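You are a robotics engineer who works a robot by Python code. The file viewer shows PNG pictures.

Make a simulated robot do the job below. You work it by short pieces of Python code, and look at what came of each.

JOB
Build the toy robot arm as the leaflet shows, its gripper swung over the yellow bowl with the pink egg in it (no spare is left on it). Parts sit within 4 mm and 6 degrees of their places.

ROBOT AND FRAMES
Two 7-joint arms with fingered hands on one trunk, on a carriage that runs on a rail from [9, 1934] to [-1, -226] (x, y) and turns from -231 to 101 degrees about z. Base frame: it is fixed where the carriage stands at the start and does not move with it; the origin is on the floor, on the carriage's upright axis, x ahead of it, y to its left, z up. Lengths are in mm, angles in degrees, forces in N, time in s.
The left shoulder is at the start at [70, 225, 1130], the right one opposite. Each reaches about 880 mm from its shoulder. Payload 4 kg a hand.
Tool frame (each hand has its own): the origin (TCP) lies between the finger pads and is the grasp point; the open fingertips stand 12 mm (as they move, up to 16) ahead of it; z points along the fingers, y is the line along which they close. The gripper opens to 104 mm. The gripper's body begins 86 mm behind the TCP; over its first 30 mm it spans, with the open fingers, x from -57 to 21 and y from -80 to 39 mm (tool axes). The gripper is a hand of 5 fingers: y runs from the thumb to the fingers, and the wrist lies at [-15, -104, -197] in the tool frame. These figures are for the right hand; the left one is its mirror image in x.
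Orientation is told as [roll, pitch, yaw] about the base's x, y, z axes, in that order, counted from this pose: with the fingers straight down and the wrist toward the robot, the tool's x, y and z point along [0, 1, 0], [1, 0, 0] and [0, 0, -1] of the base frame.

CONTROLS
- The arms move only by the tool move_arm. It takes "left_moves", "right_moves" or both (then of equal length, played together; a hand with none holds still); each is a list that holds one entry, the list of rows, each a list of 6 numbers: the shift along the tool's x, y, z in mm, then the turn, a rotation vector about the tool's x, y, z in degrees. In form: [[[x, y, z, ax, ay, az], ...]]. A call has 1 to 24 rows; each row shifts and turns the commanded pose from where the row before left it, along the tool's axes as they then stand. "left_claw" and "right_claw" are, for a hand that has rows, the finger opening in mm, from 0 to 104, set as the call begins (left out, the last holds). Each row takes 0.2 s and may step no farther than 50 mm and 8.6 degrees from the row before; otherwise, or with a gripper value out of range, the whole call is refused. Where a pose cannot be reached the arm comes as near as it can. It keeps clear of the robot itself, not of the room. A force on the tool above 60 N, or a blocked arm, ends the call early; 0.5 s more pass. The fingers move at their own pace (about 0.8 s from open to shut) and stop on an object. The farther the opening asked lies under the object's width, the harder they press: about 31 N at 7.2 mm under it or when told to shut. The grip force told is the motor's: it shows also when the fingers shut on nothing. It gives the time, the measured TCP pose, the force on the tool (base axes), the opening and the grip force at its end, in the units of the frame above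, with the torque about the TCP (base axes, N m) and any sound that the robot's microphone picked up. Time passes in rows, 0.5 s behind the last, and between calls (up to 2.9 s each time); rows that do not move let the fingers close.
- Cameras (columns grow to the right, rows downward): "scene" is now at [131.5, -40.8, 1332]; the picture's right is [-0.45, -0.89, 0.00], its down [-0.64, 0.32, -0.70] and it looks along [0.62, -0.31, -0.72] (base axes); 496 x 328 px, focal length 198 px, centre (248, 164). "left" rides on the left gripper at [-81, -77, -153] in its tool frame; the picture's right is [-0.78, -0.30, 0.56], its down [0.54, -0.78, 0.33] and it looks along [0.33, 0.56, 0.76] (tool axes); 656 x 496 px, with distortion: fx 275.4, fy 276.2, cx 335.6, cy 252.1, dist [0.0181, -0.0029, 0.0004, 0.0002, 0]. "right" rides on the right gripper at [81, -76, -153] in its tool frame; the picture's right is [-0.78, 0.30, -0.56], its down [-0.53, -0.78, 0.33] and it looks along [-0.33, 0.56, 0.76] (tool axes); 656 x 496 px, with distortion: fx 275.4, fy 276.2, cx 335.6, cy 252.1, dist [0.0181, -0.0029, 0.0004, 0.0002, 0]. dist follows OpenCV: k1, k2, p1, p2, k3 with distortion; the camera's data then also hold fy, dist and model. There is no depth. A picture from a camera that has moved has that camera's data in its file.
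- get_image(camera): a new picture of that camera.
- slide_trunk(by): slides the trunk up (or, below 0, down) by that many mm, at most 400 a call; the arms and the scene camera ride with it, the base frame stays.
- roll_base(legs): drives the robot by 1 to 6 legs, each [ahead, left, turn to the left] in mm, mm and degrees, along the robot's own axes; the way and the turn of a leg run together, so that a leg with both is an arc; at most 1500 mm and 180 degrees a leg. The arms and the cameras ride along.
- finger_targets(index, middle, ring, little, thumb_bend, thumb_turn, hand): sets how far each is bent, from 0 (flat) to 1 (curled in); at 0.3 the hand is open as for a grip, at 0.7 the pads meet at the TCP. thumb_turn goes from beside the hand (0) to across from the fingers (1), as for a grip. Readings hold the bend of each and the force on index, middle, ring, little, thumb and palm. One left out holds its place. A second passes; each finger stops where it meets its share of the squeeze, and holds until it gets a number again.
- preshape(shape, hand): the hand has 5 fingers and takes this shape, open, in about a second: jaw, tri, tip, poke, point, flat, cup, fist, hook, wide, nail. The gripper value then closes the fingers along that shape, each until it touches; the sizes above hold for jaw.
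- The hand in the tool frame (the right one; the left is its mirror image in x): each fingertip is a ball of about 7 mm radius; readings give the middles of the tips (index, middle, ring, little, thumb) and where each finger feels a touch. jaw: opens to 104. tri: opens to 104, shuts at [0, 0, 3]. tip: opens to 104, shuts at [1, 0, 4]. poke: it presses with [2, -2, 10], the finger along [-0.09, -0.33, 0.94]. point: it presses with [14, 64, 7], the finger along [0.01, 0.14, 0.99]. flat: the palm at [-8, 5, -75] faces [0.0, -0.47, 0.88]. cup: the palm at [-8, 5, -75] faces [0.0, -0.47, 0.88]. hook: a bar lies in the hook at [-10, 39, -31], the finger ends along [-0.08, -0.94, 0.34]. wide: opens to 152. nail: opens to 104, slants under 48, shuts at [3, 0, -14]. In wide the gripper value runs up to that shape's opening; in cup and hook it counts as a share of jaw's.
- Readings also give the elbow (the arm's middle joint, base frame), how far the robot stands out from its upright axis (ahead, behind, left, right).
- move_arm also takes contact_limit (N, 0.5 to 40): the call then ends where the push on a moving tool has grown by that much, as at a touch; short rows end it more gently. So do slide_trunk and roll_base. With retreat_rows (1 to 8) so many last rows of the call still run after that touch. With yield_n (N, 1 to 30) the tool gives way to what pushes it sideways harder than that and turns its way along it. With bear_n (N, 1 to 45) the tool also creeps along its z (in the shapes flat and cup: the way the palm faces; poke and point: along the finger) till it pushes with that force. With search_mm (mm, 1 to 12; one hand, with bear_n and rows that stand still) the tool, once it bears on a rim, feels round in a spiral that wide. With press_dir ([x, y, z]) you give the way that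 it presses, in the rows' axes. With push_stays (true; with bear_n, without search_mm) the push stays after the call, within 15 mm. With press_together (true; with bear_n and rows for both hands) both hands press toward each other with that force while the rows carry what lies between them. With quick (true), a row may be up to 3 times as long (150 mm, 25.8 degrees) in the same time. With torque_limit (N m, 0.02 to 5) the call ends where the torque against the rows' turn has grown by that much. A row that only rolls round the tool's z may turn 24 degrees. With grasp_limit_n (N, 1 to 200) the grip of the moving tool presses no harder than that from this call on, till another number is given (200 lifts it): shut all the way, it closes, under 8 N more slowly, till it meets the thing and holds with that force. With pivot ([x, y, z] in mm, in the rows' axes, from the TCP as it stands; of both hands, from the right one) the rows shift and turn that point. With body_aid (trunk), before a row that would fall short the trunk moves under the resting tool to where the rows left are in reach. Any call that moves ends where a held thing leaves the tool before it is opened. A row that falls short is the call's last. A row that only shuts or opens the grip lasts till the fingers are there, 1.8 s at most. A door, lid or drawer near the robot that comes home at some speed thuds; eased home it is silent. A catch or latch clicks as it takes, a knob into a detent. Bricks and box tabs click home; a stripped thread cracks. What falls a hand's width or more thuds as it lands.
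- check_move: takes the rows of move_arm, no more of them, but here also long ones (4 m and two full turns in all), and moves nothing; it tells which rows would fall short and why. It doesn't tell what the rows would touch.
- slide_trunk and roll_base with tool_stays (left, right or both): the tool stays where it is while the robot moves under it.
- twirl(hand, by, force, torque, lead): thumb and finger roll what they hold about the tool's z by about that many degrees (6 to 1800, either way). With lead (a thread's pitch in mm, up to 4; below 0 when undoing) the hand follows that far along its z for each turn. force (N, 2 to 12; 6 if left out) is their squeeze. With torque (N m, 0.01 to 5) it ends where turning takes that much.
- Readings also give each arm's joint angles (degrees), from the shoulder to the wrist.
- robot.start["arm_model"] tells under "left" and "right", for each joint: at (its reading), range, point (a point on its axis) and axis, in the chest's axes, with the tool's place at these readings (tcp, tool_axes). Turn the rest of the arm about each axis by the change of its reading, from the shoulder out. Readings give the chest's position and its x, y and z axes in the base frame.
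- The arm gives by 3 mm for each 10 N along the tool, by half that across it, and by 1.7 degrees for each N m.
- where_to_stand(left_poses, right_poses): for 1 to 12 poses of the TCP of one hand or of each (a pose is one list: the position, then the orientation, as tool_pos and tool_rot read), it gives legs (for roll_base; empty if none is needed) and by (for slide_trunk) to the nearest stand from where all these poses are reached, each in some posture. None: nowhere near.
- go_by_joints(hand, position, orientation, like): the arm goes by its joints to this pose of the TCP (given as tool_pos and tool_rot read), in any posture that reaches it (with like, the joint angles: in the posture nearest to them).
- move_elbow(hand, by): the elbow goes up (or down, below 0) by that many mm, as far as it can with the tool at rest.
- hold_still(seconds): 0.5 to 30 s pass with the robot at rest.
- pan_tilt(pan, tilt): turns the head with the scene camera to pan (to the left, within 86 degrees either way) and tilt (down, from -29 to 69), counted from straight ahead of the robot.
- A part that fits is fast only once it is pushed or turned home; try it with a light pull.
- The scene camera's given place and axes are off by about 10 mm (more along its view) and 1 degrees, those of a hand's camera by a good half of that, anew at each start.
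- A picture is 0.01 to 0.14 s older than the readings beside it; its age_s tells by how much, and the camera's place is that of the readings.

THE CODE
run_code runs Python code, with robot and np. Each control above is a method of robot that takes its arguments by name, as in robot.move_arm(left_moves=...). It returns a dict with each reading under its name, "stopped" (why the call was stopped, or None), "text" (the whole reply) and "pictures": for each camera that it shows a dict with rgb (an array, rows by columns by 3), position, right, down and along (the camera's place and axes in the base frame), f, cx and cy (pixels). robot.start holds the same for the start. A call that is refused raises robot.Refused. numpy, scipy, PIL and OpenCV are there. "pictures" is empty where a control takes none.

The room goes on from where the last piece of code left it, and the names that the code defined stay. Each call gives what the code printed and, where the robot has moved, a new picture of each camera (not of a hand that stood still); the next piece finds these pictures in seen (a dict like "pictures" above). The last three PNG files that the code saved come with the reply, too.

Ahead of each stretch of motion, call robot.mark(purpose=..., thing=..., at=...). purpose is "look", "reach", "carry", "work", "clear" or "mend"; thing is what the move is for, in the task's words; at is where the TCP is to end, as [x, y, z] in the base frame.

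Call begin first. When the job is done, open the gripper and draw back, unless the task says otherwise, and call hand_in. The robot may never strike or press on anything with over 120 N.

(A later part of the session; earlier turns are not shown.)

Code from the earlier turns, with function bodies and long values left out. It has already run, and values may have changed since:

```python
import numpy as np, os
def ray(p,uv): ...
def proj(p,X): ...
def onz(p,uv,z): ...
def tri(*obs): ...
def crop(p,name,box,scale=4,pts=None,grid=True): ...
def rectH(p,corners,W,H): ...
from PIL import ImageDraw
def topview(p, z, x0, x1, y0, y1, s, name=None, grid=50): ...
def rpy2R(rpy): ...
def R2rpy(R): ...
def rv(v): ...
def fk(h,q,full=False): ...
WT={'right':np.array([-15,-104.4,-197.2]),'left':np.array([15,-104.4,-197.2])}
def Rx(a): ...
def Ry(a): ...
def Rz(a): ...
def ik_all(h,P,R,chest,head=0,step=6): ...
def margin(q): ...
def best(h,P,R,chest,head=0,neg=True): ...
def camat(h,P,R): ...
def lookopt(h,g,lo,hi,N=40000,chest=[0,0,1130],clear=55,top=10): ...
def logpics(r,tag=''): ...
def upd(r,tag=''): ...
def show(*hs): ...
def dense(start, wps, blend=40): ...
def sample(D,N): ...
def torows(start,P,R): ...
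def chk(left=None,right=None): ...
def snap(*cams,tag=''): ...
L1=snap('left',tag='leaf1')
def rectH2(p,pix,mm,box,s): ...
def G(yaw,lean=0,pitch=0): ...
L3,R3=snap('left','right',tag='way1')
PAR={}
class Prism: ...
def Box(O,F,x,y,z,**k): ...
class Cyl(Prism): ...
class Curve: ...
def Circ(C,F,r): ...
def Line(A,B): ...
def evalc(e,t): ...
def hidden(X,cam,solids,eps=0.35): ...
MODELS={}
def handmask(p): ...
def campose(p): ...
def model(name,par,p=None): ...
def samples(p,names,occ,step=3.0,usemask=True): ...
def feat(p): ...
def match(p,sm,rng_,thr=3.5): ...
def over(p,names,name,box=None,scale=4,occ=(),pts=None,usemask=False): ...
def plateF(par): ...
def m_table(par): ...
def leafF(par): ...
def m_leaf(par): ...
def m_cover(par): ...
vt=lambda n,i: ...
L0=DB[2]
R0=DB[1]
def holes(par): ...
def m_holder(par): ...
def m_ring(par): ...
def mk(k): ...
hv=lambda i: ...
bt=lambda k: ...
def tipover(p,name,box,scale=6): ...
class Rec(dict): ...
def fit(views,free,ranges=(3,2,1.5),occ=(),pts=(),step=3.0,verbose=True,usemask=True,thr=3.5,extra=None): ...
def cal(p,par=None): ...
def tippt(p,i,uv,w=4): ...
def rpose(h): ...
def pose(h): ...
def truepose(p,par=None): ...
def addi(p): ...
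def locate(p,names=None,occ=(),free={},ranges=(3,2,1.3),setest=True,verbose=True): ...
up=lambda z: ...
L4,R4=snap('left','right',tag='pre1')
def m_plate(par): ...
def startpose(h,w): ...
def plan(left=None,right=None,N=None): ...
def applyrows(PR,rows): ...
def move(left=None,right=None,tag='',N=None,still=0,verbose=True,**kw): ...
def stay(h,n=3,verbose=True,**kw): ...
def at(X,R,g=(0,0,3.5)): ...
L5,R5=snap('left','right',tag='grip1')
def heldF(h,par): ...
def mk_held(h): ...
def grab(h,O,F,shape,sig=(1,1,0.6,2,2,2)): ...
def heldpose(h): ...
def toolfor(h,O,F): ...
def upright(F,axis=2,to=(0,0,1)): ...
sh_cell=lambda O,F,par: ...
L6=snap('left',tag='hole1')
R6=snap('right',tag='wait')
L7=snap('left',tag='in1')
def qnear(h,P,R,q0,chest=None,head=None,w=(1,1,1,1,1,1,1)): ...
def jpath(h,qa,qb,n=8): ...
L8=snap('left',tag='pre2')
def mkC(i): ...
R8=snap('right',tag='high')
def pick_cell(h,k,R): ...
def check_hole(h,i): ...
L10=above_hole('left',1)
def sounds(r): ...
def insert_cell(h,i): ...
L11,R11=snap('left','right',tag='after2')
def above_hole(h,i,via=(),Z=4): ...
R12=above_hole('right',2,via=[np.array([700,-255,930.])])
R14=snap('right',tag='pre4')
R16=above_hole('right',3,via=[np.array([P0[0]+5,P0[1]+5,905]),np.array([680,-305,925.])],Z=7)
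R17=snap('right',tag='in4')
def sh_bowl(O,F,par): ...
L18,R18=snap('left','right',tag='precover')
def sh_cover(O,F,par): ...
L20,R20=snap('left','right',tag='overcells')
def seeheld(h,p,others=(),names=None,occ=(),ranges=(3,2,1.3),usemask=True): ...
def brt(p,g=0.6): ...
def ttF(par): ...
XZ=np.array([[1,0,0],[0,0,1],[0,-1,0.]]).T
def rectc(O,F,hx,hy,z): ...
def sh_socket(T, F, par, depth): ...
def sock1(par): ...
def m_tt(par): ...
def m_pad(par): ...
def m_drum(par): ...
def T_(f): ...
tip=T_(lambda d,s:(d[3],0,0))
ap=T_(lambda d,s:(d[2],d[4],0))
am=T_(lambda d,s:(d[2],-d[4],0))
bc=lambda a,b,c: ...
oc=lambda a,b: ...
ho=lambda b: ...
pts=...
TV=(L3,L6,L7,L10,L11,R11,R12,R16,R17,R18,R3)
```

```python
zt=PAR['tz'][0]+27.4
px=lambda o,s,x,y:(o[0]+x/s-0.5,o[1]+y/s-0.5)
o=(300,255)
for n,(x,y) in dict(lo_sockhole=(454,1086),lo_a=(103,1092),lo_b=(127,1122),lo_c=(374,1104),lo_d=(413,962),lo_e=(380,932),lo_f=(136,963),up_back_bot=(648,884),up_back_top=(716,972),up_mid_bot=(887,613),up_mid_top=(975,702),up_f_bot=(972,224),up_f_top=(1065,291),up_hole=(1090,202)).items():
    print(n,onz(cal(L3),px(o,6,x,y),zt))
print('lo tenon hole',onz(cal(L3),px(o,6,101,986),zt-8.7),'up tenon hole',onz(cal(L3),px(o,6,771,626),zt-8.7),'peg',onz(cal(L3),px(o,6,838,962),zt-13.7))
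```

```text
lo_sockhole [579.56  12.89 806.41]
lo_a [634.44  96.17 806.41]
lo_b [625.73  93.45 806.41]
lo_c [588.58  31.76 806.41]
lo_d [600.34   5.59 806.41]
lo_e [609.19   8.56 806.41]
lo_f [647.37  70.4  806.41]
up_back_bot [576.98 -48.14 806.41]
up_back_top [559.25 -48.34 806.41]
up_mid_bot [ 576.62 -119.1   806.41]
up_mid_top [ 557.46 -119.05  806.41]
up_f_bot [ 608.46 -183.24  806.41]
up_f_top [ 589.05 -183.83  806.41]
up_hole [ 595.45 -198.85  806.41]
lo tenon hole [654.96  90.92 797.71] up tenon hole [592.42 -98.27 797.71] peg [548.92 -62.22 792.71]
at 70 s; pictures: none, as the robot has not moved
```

```python
PAR['ten']=np.array([9,5,25,3,1.5,14,2.8])  # half X, half Y, length, chamfer length, chamfer, hole depth, hole r
PAR['lo']=np.array([52,57,9,26,13.7])   # X2, Z2 (socket block bottom), straight piece, block depth, half width
PAR['upa']=np.array([-50,21,19,100.5,-31.5,13.7,-36,26,-7])  # back, bend, height, X3, Z of front bottom, half width, peg X, block depth, collar top Z
YZ=np.array([[0,1,0],[0,0,1],[1,0,0.]]).T   # u=Y, v=Z, w=X
def sh_tenon(O,F,par):
    t=par['ten']; L=t[2]
    return [Prism(O,F@YZ,[(-t[1],0),(-t[1],-L+t[3]),(-t[1]+t[4],-L),(t[1]-t[4],-L),(t[1],-L+t[3]),(t[1],0)],-t[0],t[0])]+[Circ(O+F@np.array([0,sg*t[1],-t[5]]),F@XZ,t[6]) for sg in (-1,1)]
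def lo_top(O,F,par): a=par['lo']; return O+F@np.array([a[0],0,a[1]+a[3]+par['sock'][3]])
def sh_lo(O,F,par):
    a=par['lo']; h=par['sock'][0]
    return [Prism(O,F@XZ,[(-h,0),(h,0),(a[0]+h,a[1]-a[2]),(a[0]+h,a[1]),(a[0]-h,a[1]),(-h,a[2])],-a[4],a[4])]+sh_tenon(O,F,par)+sh_socket(lo_top(O,F,par),F,par,a[3])
def up_top(O,F,par): a=par['upa']; return O+F@np.array([a[3],0,a[8]])
def sh_up(O,F,par):
    a=par['upa']; h=par['sock'][0]; d=par['disc']; pad=O+F@np.array([a[6],0,a[2]])
    return [Box(O,F,(a[0],a[1]),(-a[5],a[5]),(0,a[2])),Prism(O,F@XZ,[(a[1],0),(a[3]-h,a[4]),(a[3]-h,a[4]+a[2]),(a[1],a[2])],-a[5],a[5]),Cyl(pad,F,d[6],0,1.,skip=('bot','side')),Cyl(pad,F,d[7],1,d[8]+1)]+sh_tenon(O,F,par)+sh_socket(up_top(O,F,par),F,par,a[7])
def lying(a,par):
    X=Rz(a[2])@np.array([1,0,0.]); Y=np.array([0,0,1.]); return np.array([a[0],a[1],par['tz'][0]+a[3]]),np.stack([X,Y,np.cross(X,Y)],1)
PAR['lo_p']=np.array([640.9,83.3,-63.4,13.7]); PAR['up_p']=np.array([576.8,-98.3,-90,13.7])
O,F=lying(PAR['lo_p'],PAR); print(F.T@(np.array([579.56,12.89,806])-O),F.T@(np.array([600.34,5.59,806])-O),F.T@(np.array([588.58,31.76,806])-O),F.T@(np.array([654.96,90.92,806])-O))
PAR['lo'][:2]=[36,70]
x=F.T@((np.array([600.34,5.59,806])+np.array([588.58,31.76,806]))/2-O); PAR['lo'][:2]=x[0],x[2]
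MODELS['lo']=lambda par:sh_lo(*lying(par['lo_p'],par),par); MODELS['upa']=lambda par:sh_up(*lying(par['up_p'],par),par)
LV=[brt(p,0.8) for p in (L0,L3,R11,R12,R8,R4,L1,R14)]; UV=[brt(p,0.8) for p in (L0,L3,R0,R11,R12,R16,R17,L4,L11,L18,L6,L10,R3)]
fit([(p,['lo']) for p in LV[:4]],dict(lo_p=[0,1,2],lo=[0,1,2]),ranges=(3,2),step=2,verbose=False)
fit([(p,['upa']) for p in UV[:5]],dict(up_p=[0,1,2],upa=[0,1,2,3,4,6,8]),ranges=(3,2),step=2,verbose=False)
fit([(p,['lo']) for p in LV]+[(p,['upa']) for p in UV],dict(lo_p=None,lo=None,up_p=None,upa=None,ten=None),ranges=(2,1.5,1.2),step=2.5)
over(brt(R12,0.7),['lo','upa'],'a.png',(55,0,295,280),5); over(brt(L3,0.7),['lo','upa'],'b.png',(300,255,520,470),6)
```

```text
[35.49 13.29 86.37] [51.32 13.29 71.06] [22.66 13.29 69.86] [ -0.52  13.29 -15.98]
rms [(2, 262, 0.41), (8, 464, 0.39), (22, 356, 0.31), (23, 589, 0.33), (18, 77, 0.34), (11, 109, 0.31), (3, 78, 0.29), (1, 217, 0.35), (27, 249, 0.45), (28, 217, 0.45), (10, 165, 0.42), (21, 362, 0.37), (29, 400, 0.41), (14, 209, 0.37), (20, 225, 0.41), (9, 153, 0.31)]
  lo_p [641.03  84.62 -66.05  14.01] +- [0.05 0.07 0.19 0.09]
  lo [40.86 68.37  9.86 26.21 13.18] +- [0.31 0.17 0.17 0.13 0.1 ]
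  up_p [577.56 -98.87 -89.72  14.28] +- [0.02 0.03 0.04 0.04]
  upa [-51.14  20.66  19.19 100.2  -30.08  13.18 -35.85  26.03  -5.43] +- [0.09 0.06 0.03 0.04 0.08 0.05 0.13 0.03 0.08]
  ten [ 9.82  5.64 23.95  0.01  0.01 14.42  3.71] +- [0.03 0.06 0.05 0.06 0.26 0.05 0.04]
at 70 s; pictures: a.png, b.png
```

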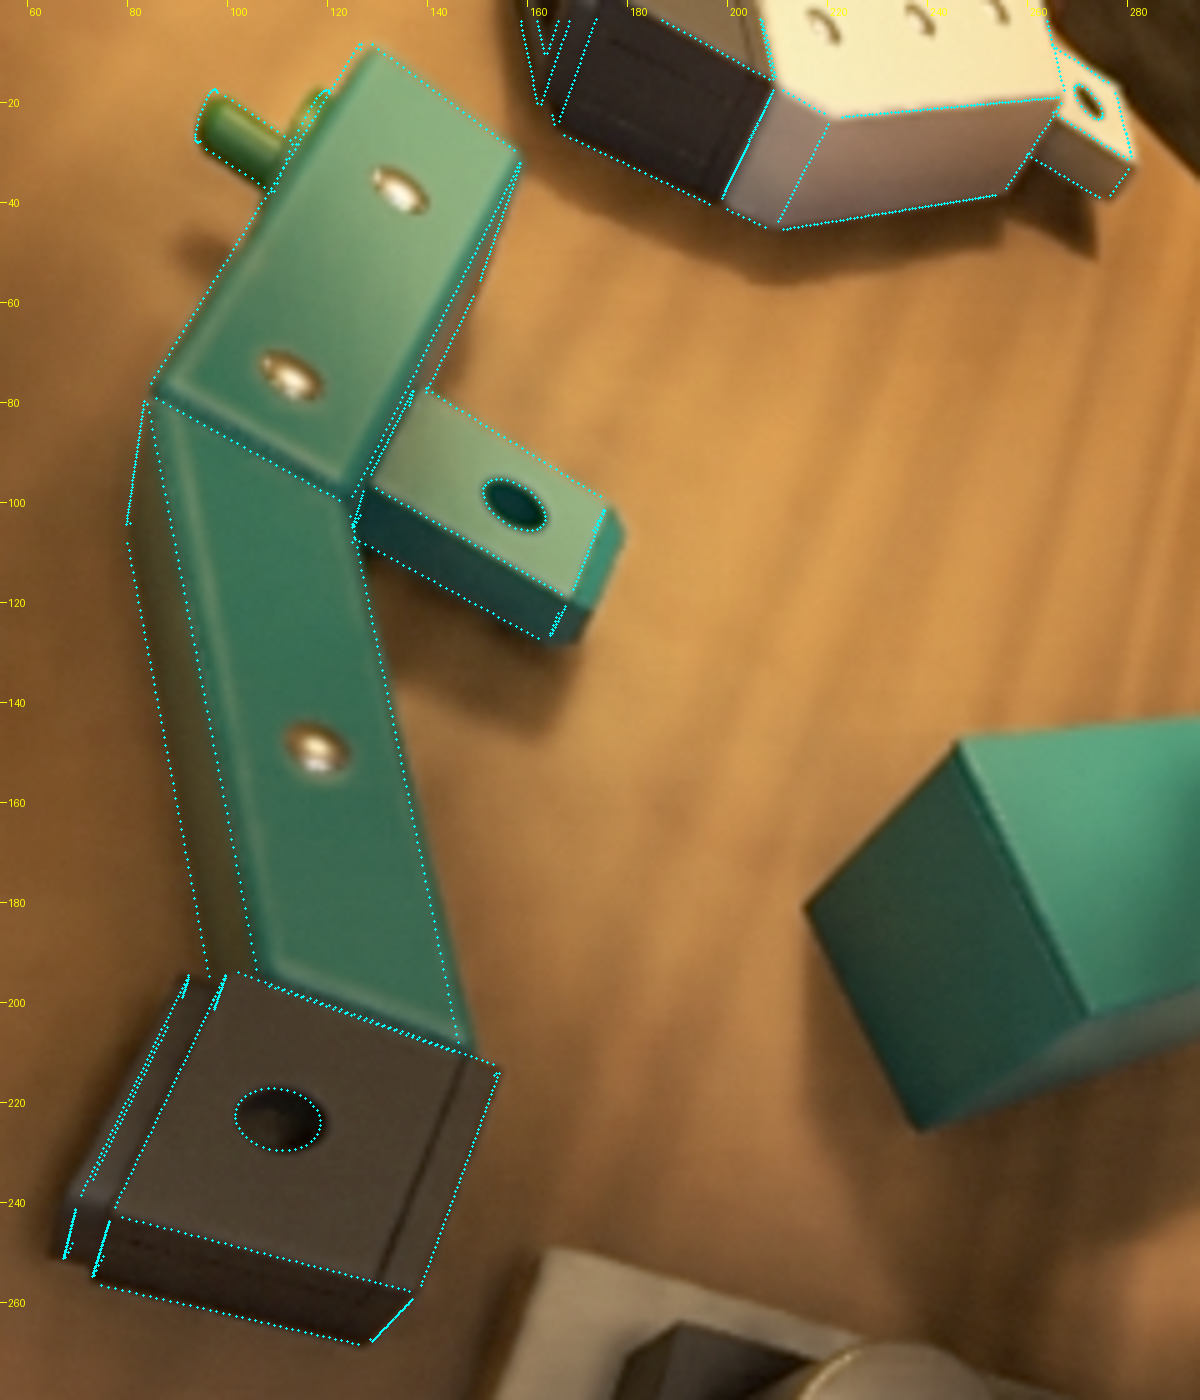

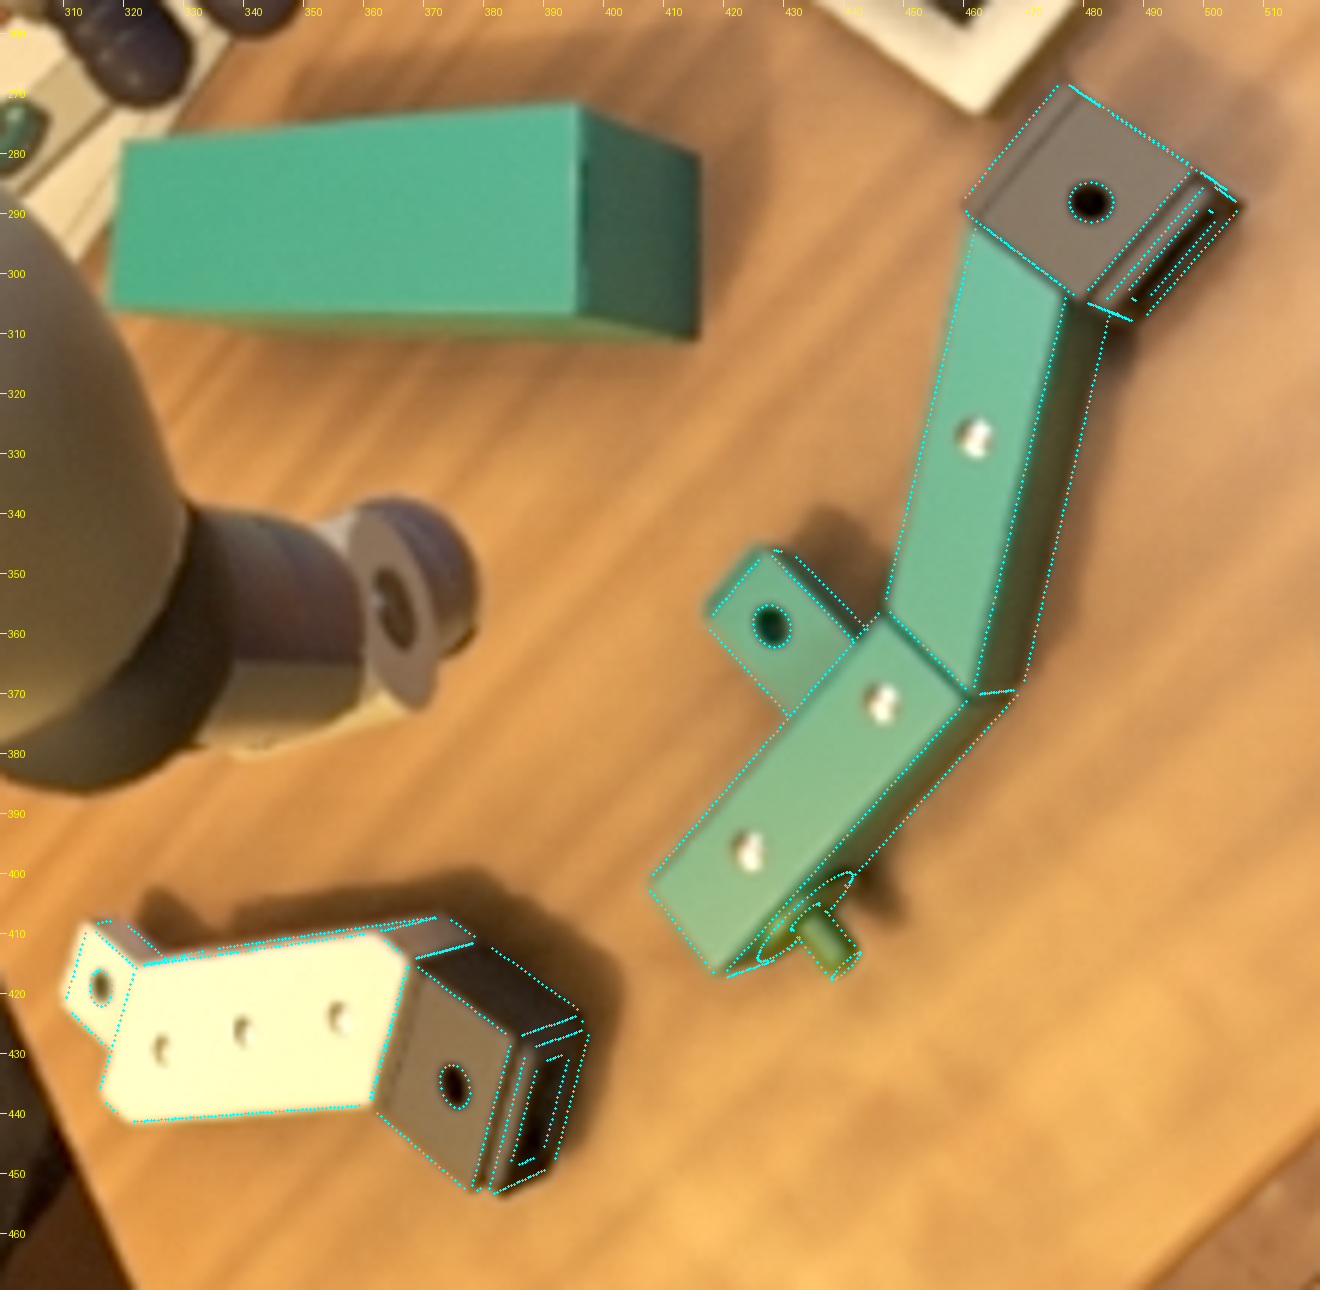

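```python
PAR['ten'][2:5]=[26,2.2,1.8]; PAR['sock'][3]=4.0; PAR['upa'][8]=-4.2; PAR['tz'][0]+=0.3; PAR['plate'][5]-=0.3; PAR['lo_p'][3]=13.7;PAR['up_p'][3]=13.9; PAR['cover'][5]-=0.3
def toolray(p,uv):
    P,R=truepose(p); o,d=ray(cal(p),uv); return R.T@(o-P),R.T@d
def onx(p,uv,x): o,d=toolray(p,uv); return o+d*(x-o[0])/d[0]
print('R3 (w54)',[onx(R3,uv,x).round(0) for uv,x in (((342.5,242),17),((365,221),18),((418,203),20),((316,373),10))],R3['tips'][[0,4]])
print('R5 (held 25)',[onx(R5,uv,x).round(0) for uv,x in (((336,262),17),((358,236),18),((323,344),10))])
crop(brt(L20,0.7),'a.png',(80,0,300,200),6); crop(brt(R6,0.7),'b.png',(310,0,510,215),6)
S20=snap('scene'); crop(brt(S20,0.7),'c.png',(40,40,290,180),6)
```

```text
R3 (w54) [array([ 17.,  40., -11.]), array([ 18.,  46., -34.]), array([ 20.,  28., -80.]), array([ 10., -43., -19.])] [[  9.2  34.3   3.7]
 [  0.  -36.    2.4]]
R5 (held 25) [array([ 17.,  23., -12.]), array([ 18.,  34., -31.]), array([ 10., -29., -17.])]
at 70 s; pictures: a.png, b.png, c.png
```

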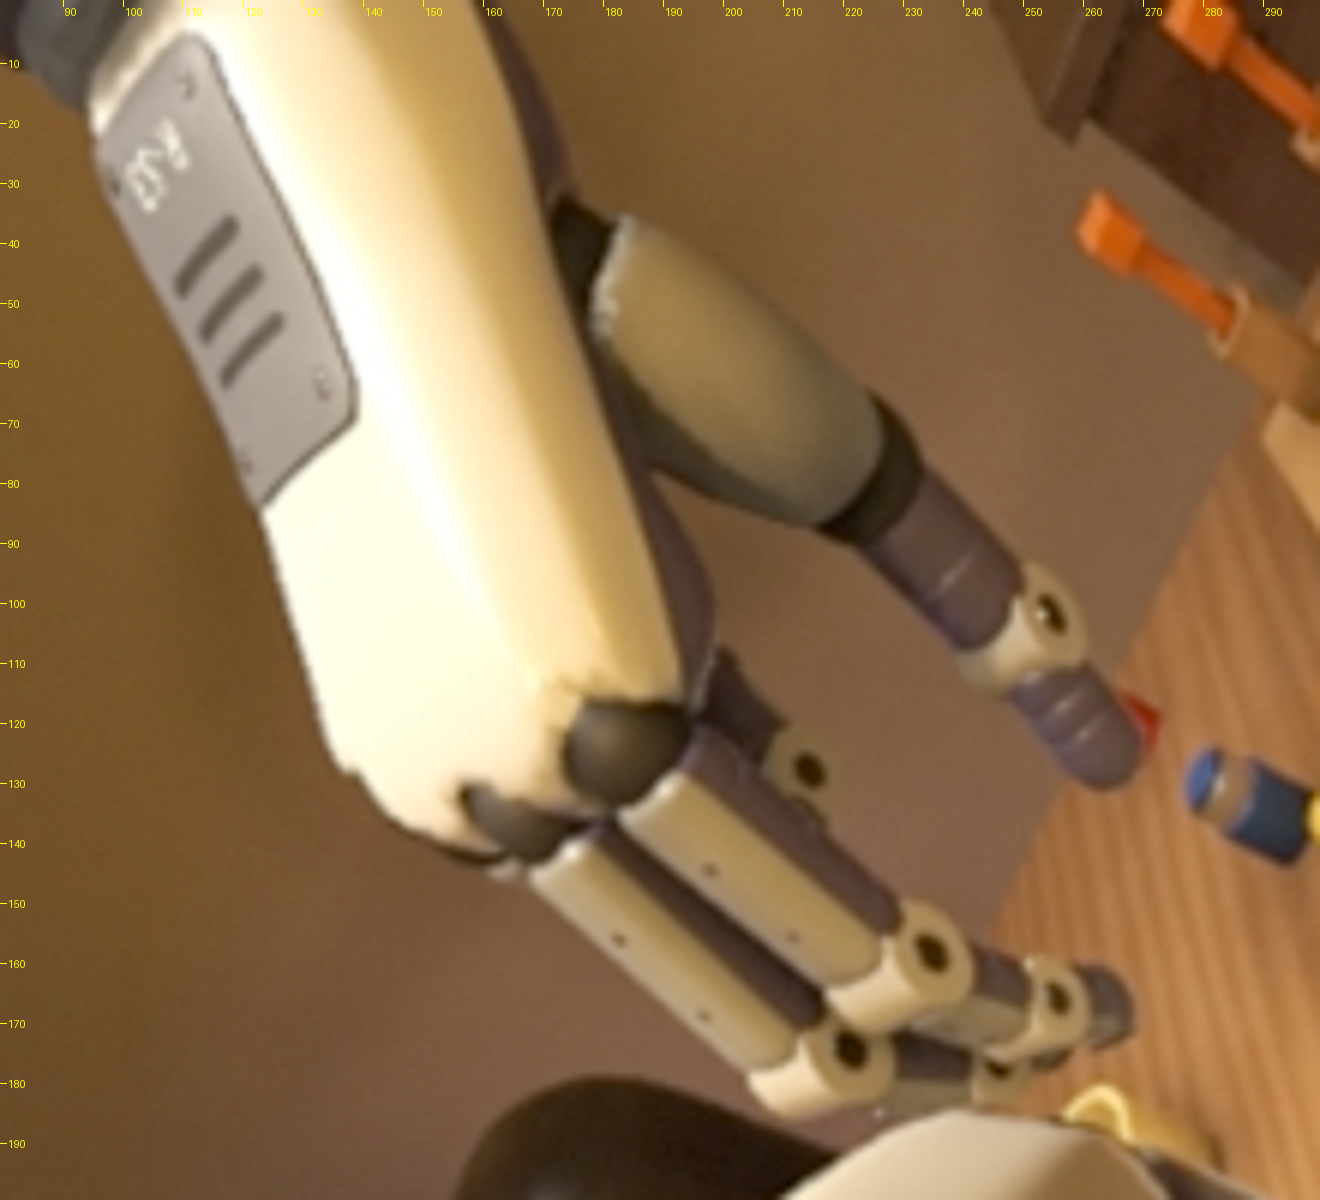

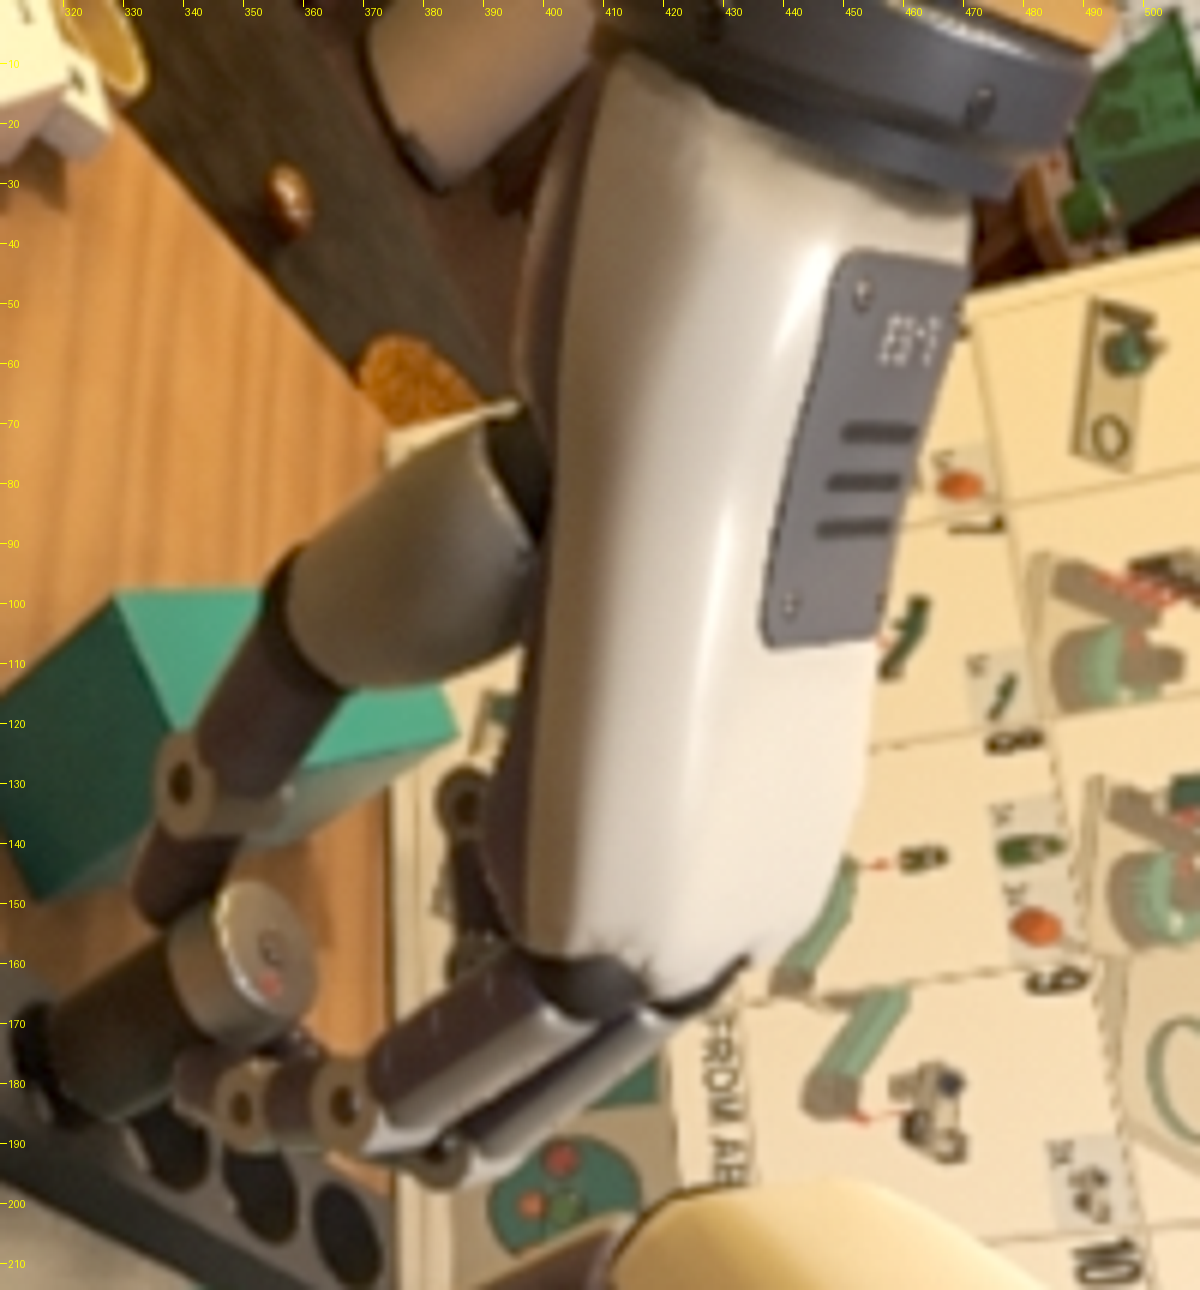

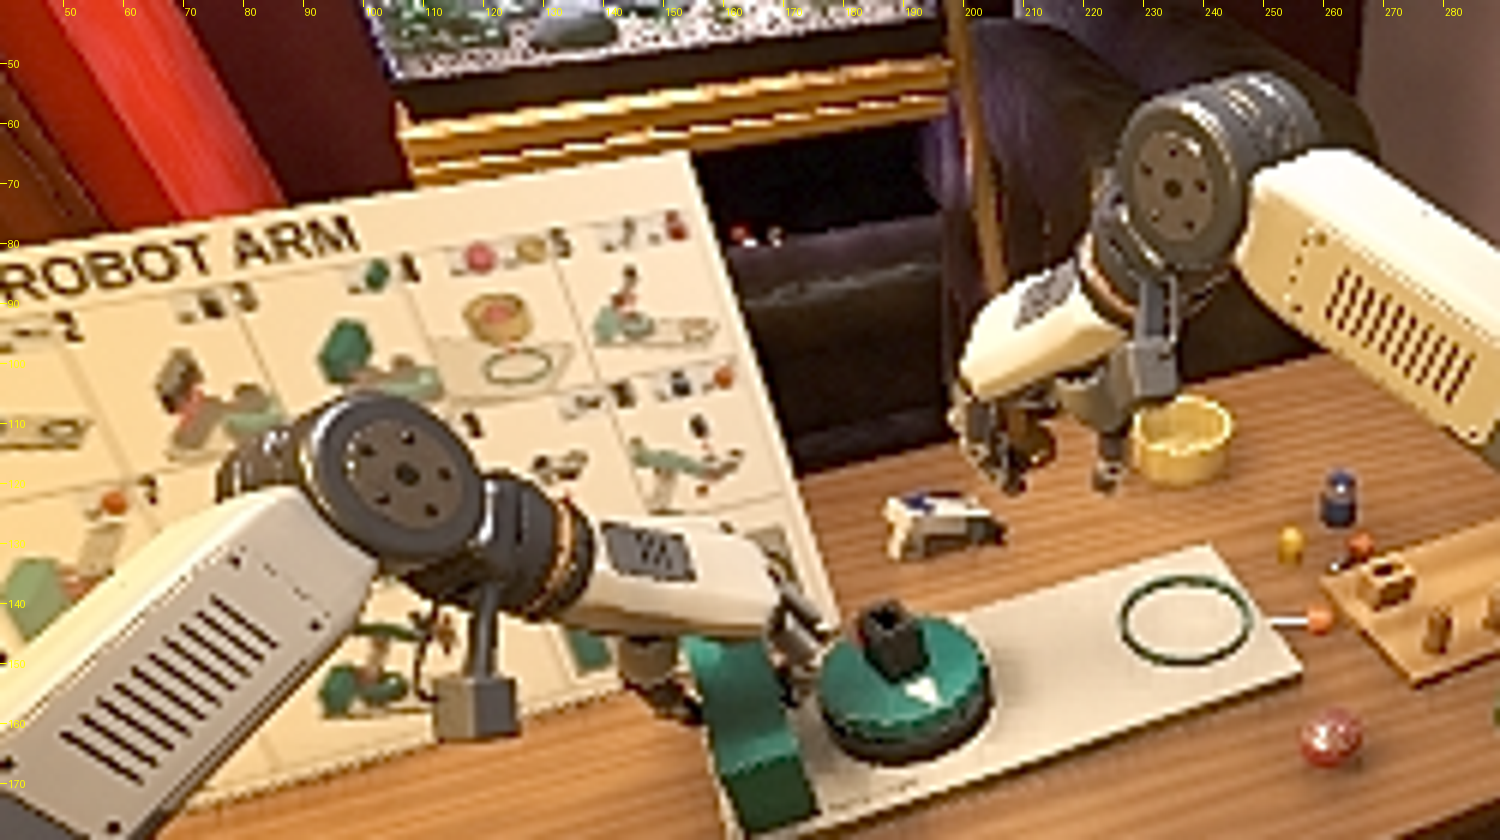

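```python
src6=r'''
def chain(pts,rs,step=6):
    out=[]
    for (a,ra),(b,rb) in zip(zip(pts[:-1],rs[:-1]),zip(pts[1:],rs[1:])):
        a=np.array(a,float);b=np.array(b,float); n=max(int(np.linalg.norm(b-a)/max(step,min(ra,rb)*0.7)),1)
        for t in np.arange(n+1)/n: out.append([*(a+(b-a)*t),ra+(rb-ra)*t])
    return out
def handspheres(h,shape,w):
    t=w/2+7.3; S_={}
    fing=lambda x,xm:chain([(x,t,4),(x,t+6,-11.5),((x+xm)/2,0.68*t+22.6,-33),(xm,25,-80)],[7,8,9,10])
    S_['index']=fing(9 if shape=='tri' else (1 if shape=='tip' else 6),9)
    curl=lambda x,xm,dz:chain([(x,-7,-54+dz),(x,3,-39+dz),((x+xm)/2,26,-35+dz),(xm,23+dz,-82+dz)],[7,8,9,10])
    S_['middle']=fing(-9 if shape=='tri' else -11,-10) if shape!='tip' else curl(-11,-10,2)
    S_['ring']=curl(-25,-29,0) if shape!='jaw' else fing(-28,-29)
    S_['little']=curl(-36,-47,-7) if shape!='jaw' else chain([(-42,t,-15),(-45,0.7*t+20,-45),(-47,16,-88)],[7,8,9])
    S_['thumb']=chain([(0,-t-1,2.5),(0,-(0.75*t+16),-18),(-2,-(0.45*t+31),-47),(-4,-42,-75),(-5,-36,-100)],[8.3,10,12,18,15])
    S_['palm']=[s for x in (6,-10,-26,-42) for s in chain([(x,20+min(0,x+20)*0.3,-88),(-15+(x+15)*0.65,-42,-122)],[15,17])]
    S_['wrist']=chain([(-15,-66,-146),(-15,-104,-197)],[36,40])+[[-15,-104,-197,56]]
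    S_['cam']=[[85,-84,-164,22]]+chain([(85,-84,-164),(10,-80,-165)],[9,9])
    if h=='left':
        for k in S_: S_[k]=[[-s[0],*s[1:]] for s in S_[k]]
    return {k:np.array(v) for k,v in S_.items()}
def sdist(o,X):
    if isinstance(o,Cyl):
        L=(X-o.O)@o.F; d=np.stack([np.hypot(L[:,0],L[:,1])-o.r,np.maximum(o.w0-L[:,2],L[:,2]-o.w1)],1)
    else:
        L=(X-o.O)@o.F; P=o.P; E=np.roll(P,-1,0)-P; Q=L[:,None,:2]-P[None]
        tt=np.clip((Q*E).sum(2)/((E*E).sum(1)+1e-9),0,1); de=np.linalg.norm(Q-tt[...,None]*E,axis=2).min(1)
        ins=((Q[...,0]*E[:,1]-Q[...,1]*E[:,0])*o.sg<=0).all(1)
        d=np.stack([np.where(ins,-de,de),np.maximum(o.w0-L[:,2],L[:,2]-o.w1)],1)
    return np.linalg.norm(np.maximum(d,0),axis=1)+np.minimum(d.max(1),0)
def clear(h,P,R,shape,w,obs,lim=12,elbow=None):
    HS=handspheres(h,shape,w); out=[]
    HS={k:np.c_[P+v[:,:3]@R.T,v[:,3]] for k,v in HS.items()}
    if elbow is not None: HS['forearm']=np.array(chain([P+R@WT[h],elbow],[40,48]))
    for n,ol in obs.items():
        for k,v in HS.items():
            d=min((sdist(o,v[:,:3])-v[:,3]).min() for o in ol if o.planes)
            if d<lim: out.append((round(float(d),1),k,n))
    return sorted(out)
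def handover(p,h,P,R,shape,w,name,box,scale):
    im=crop(p,name,box,scale); d=ImageDraw.Draw(im); q=cal(p)
    for k,v in handspheres(h,shape,w).items():
        X=P+v[:,:3]@R.T; uv=proj(q,X); rr=v[:,3]*q['f']/((X-q['position'])@q['along'])*scale
        for (u,w_),r_ in zip(uv,rr):
            x=(u+0.5-box[0])*scale;y=(w_+0.5-box[1])*scale
            if r_>0: d.ellipse([x-r_,y-r_,x+r_,y+r_],outline=(0,255,255))
    im.save(name)
'''
open('lib6.py','w').write(src6); exec(src6)
handover(brt(L20,0.7),'right',*truepose(R20),'tri',38,'a.png',(60,0,300,200),5); handover(brt(S20,0.7),'right',*truepose(R20),'tri',38,'b.png',(180,40,290,140),8)
handover(brt(R6,0.7),'left',*truepose(L6),'tri',20,'c.png',(310,0,510,215),5)
```

```text
at 70 s; pictures: a.png, b.png, c.png
```

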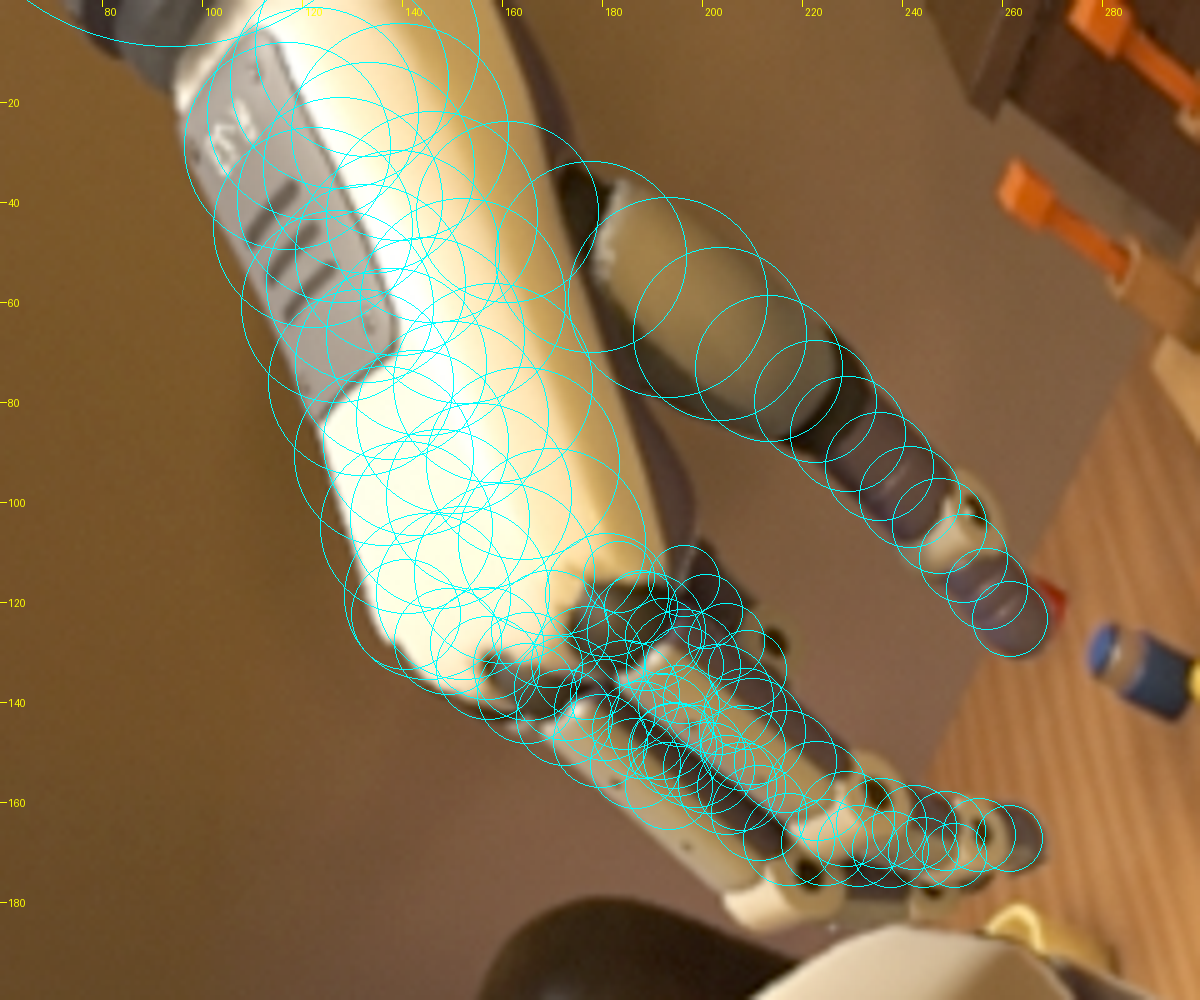

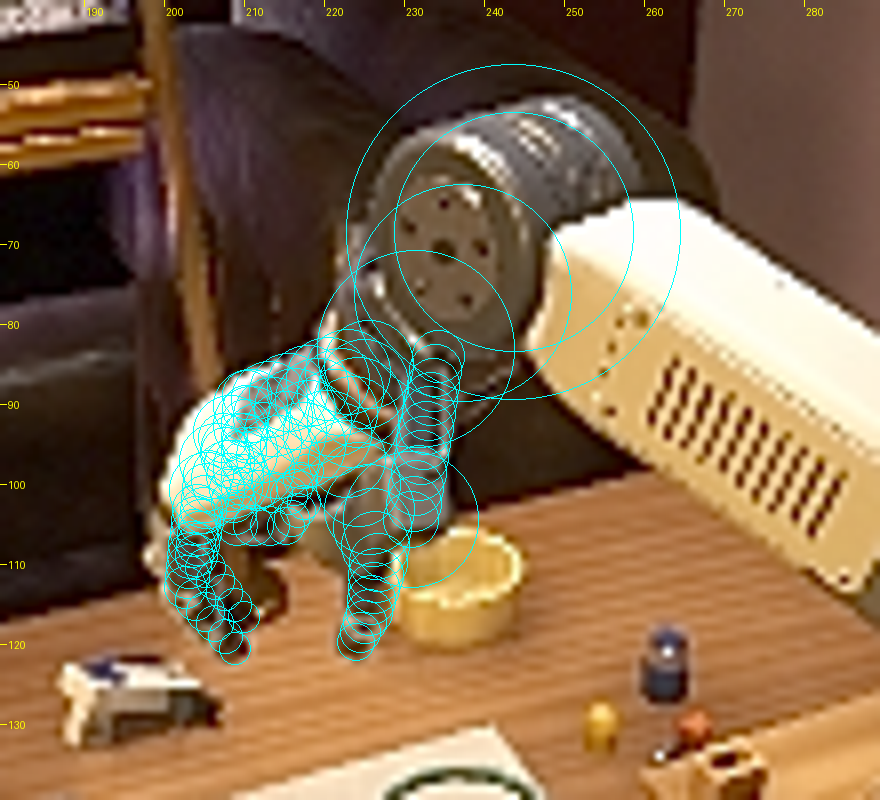

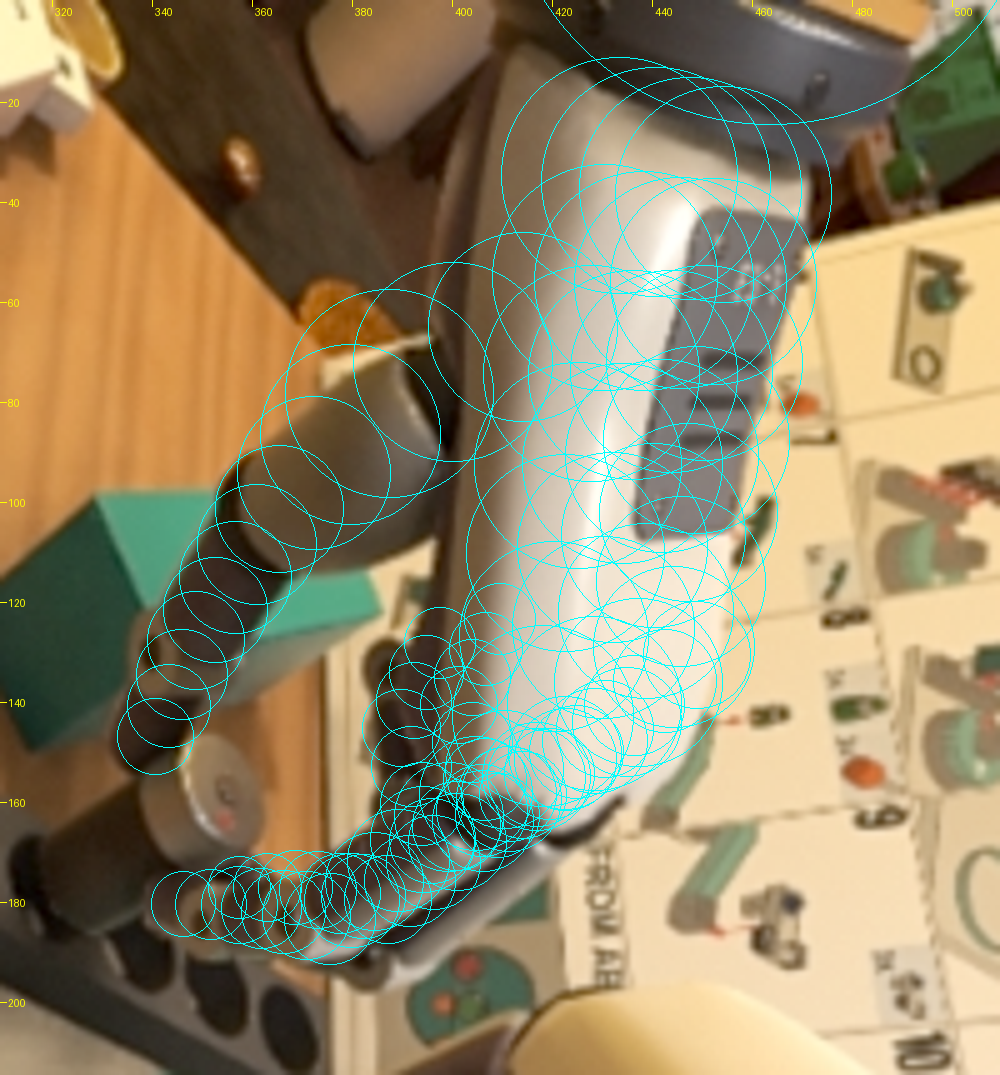

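```python
crop(brt(L20,0.8),'a.png',(250,0,415,160),7.5); crop(brt(L8,0.8),'b.png',(225,0,390,150),7.5); crop(brt(R4,0.8),'c.png',(300,410,470,496),7)
```

```text
at 70 s; pictures: a.png, b.png, c.png
```

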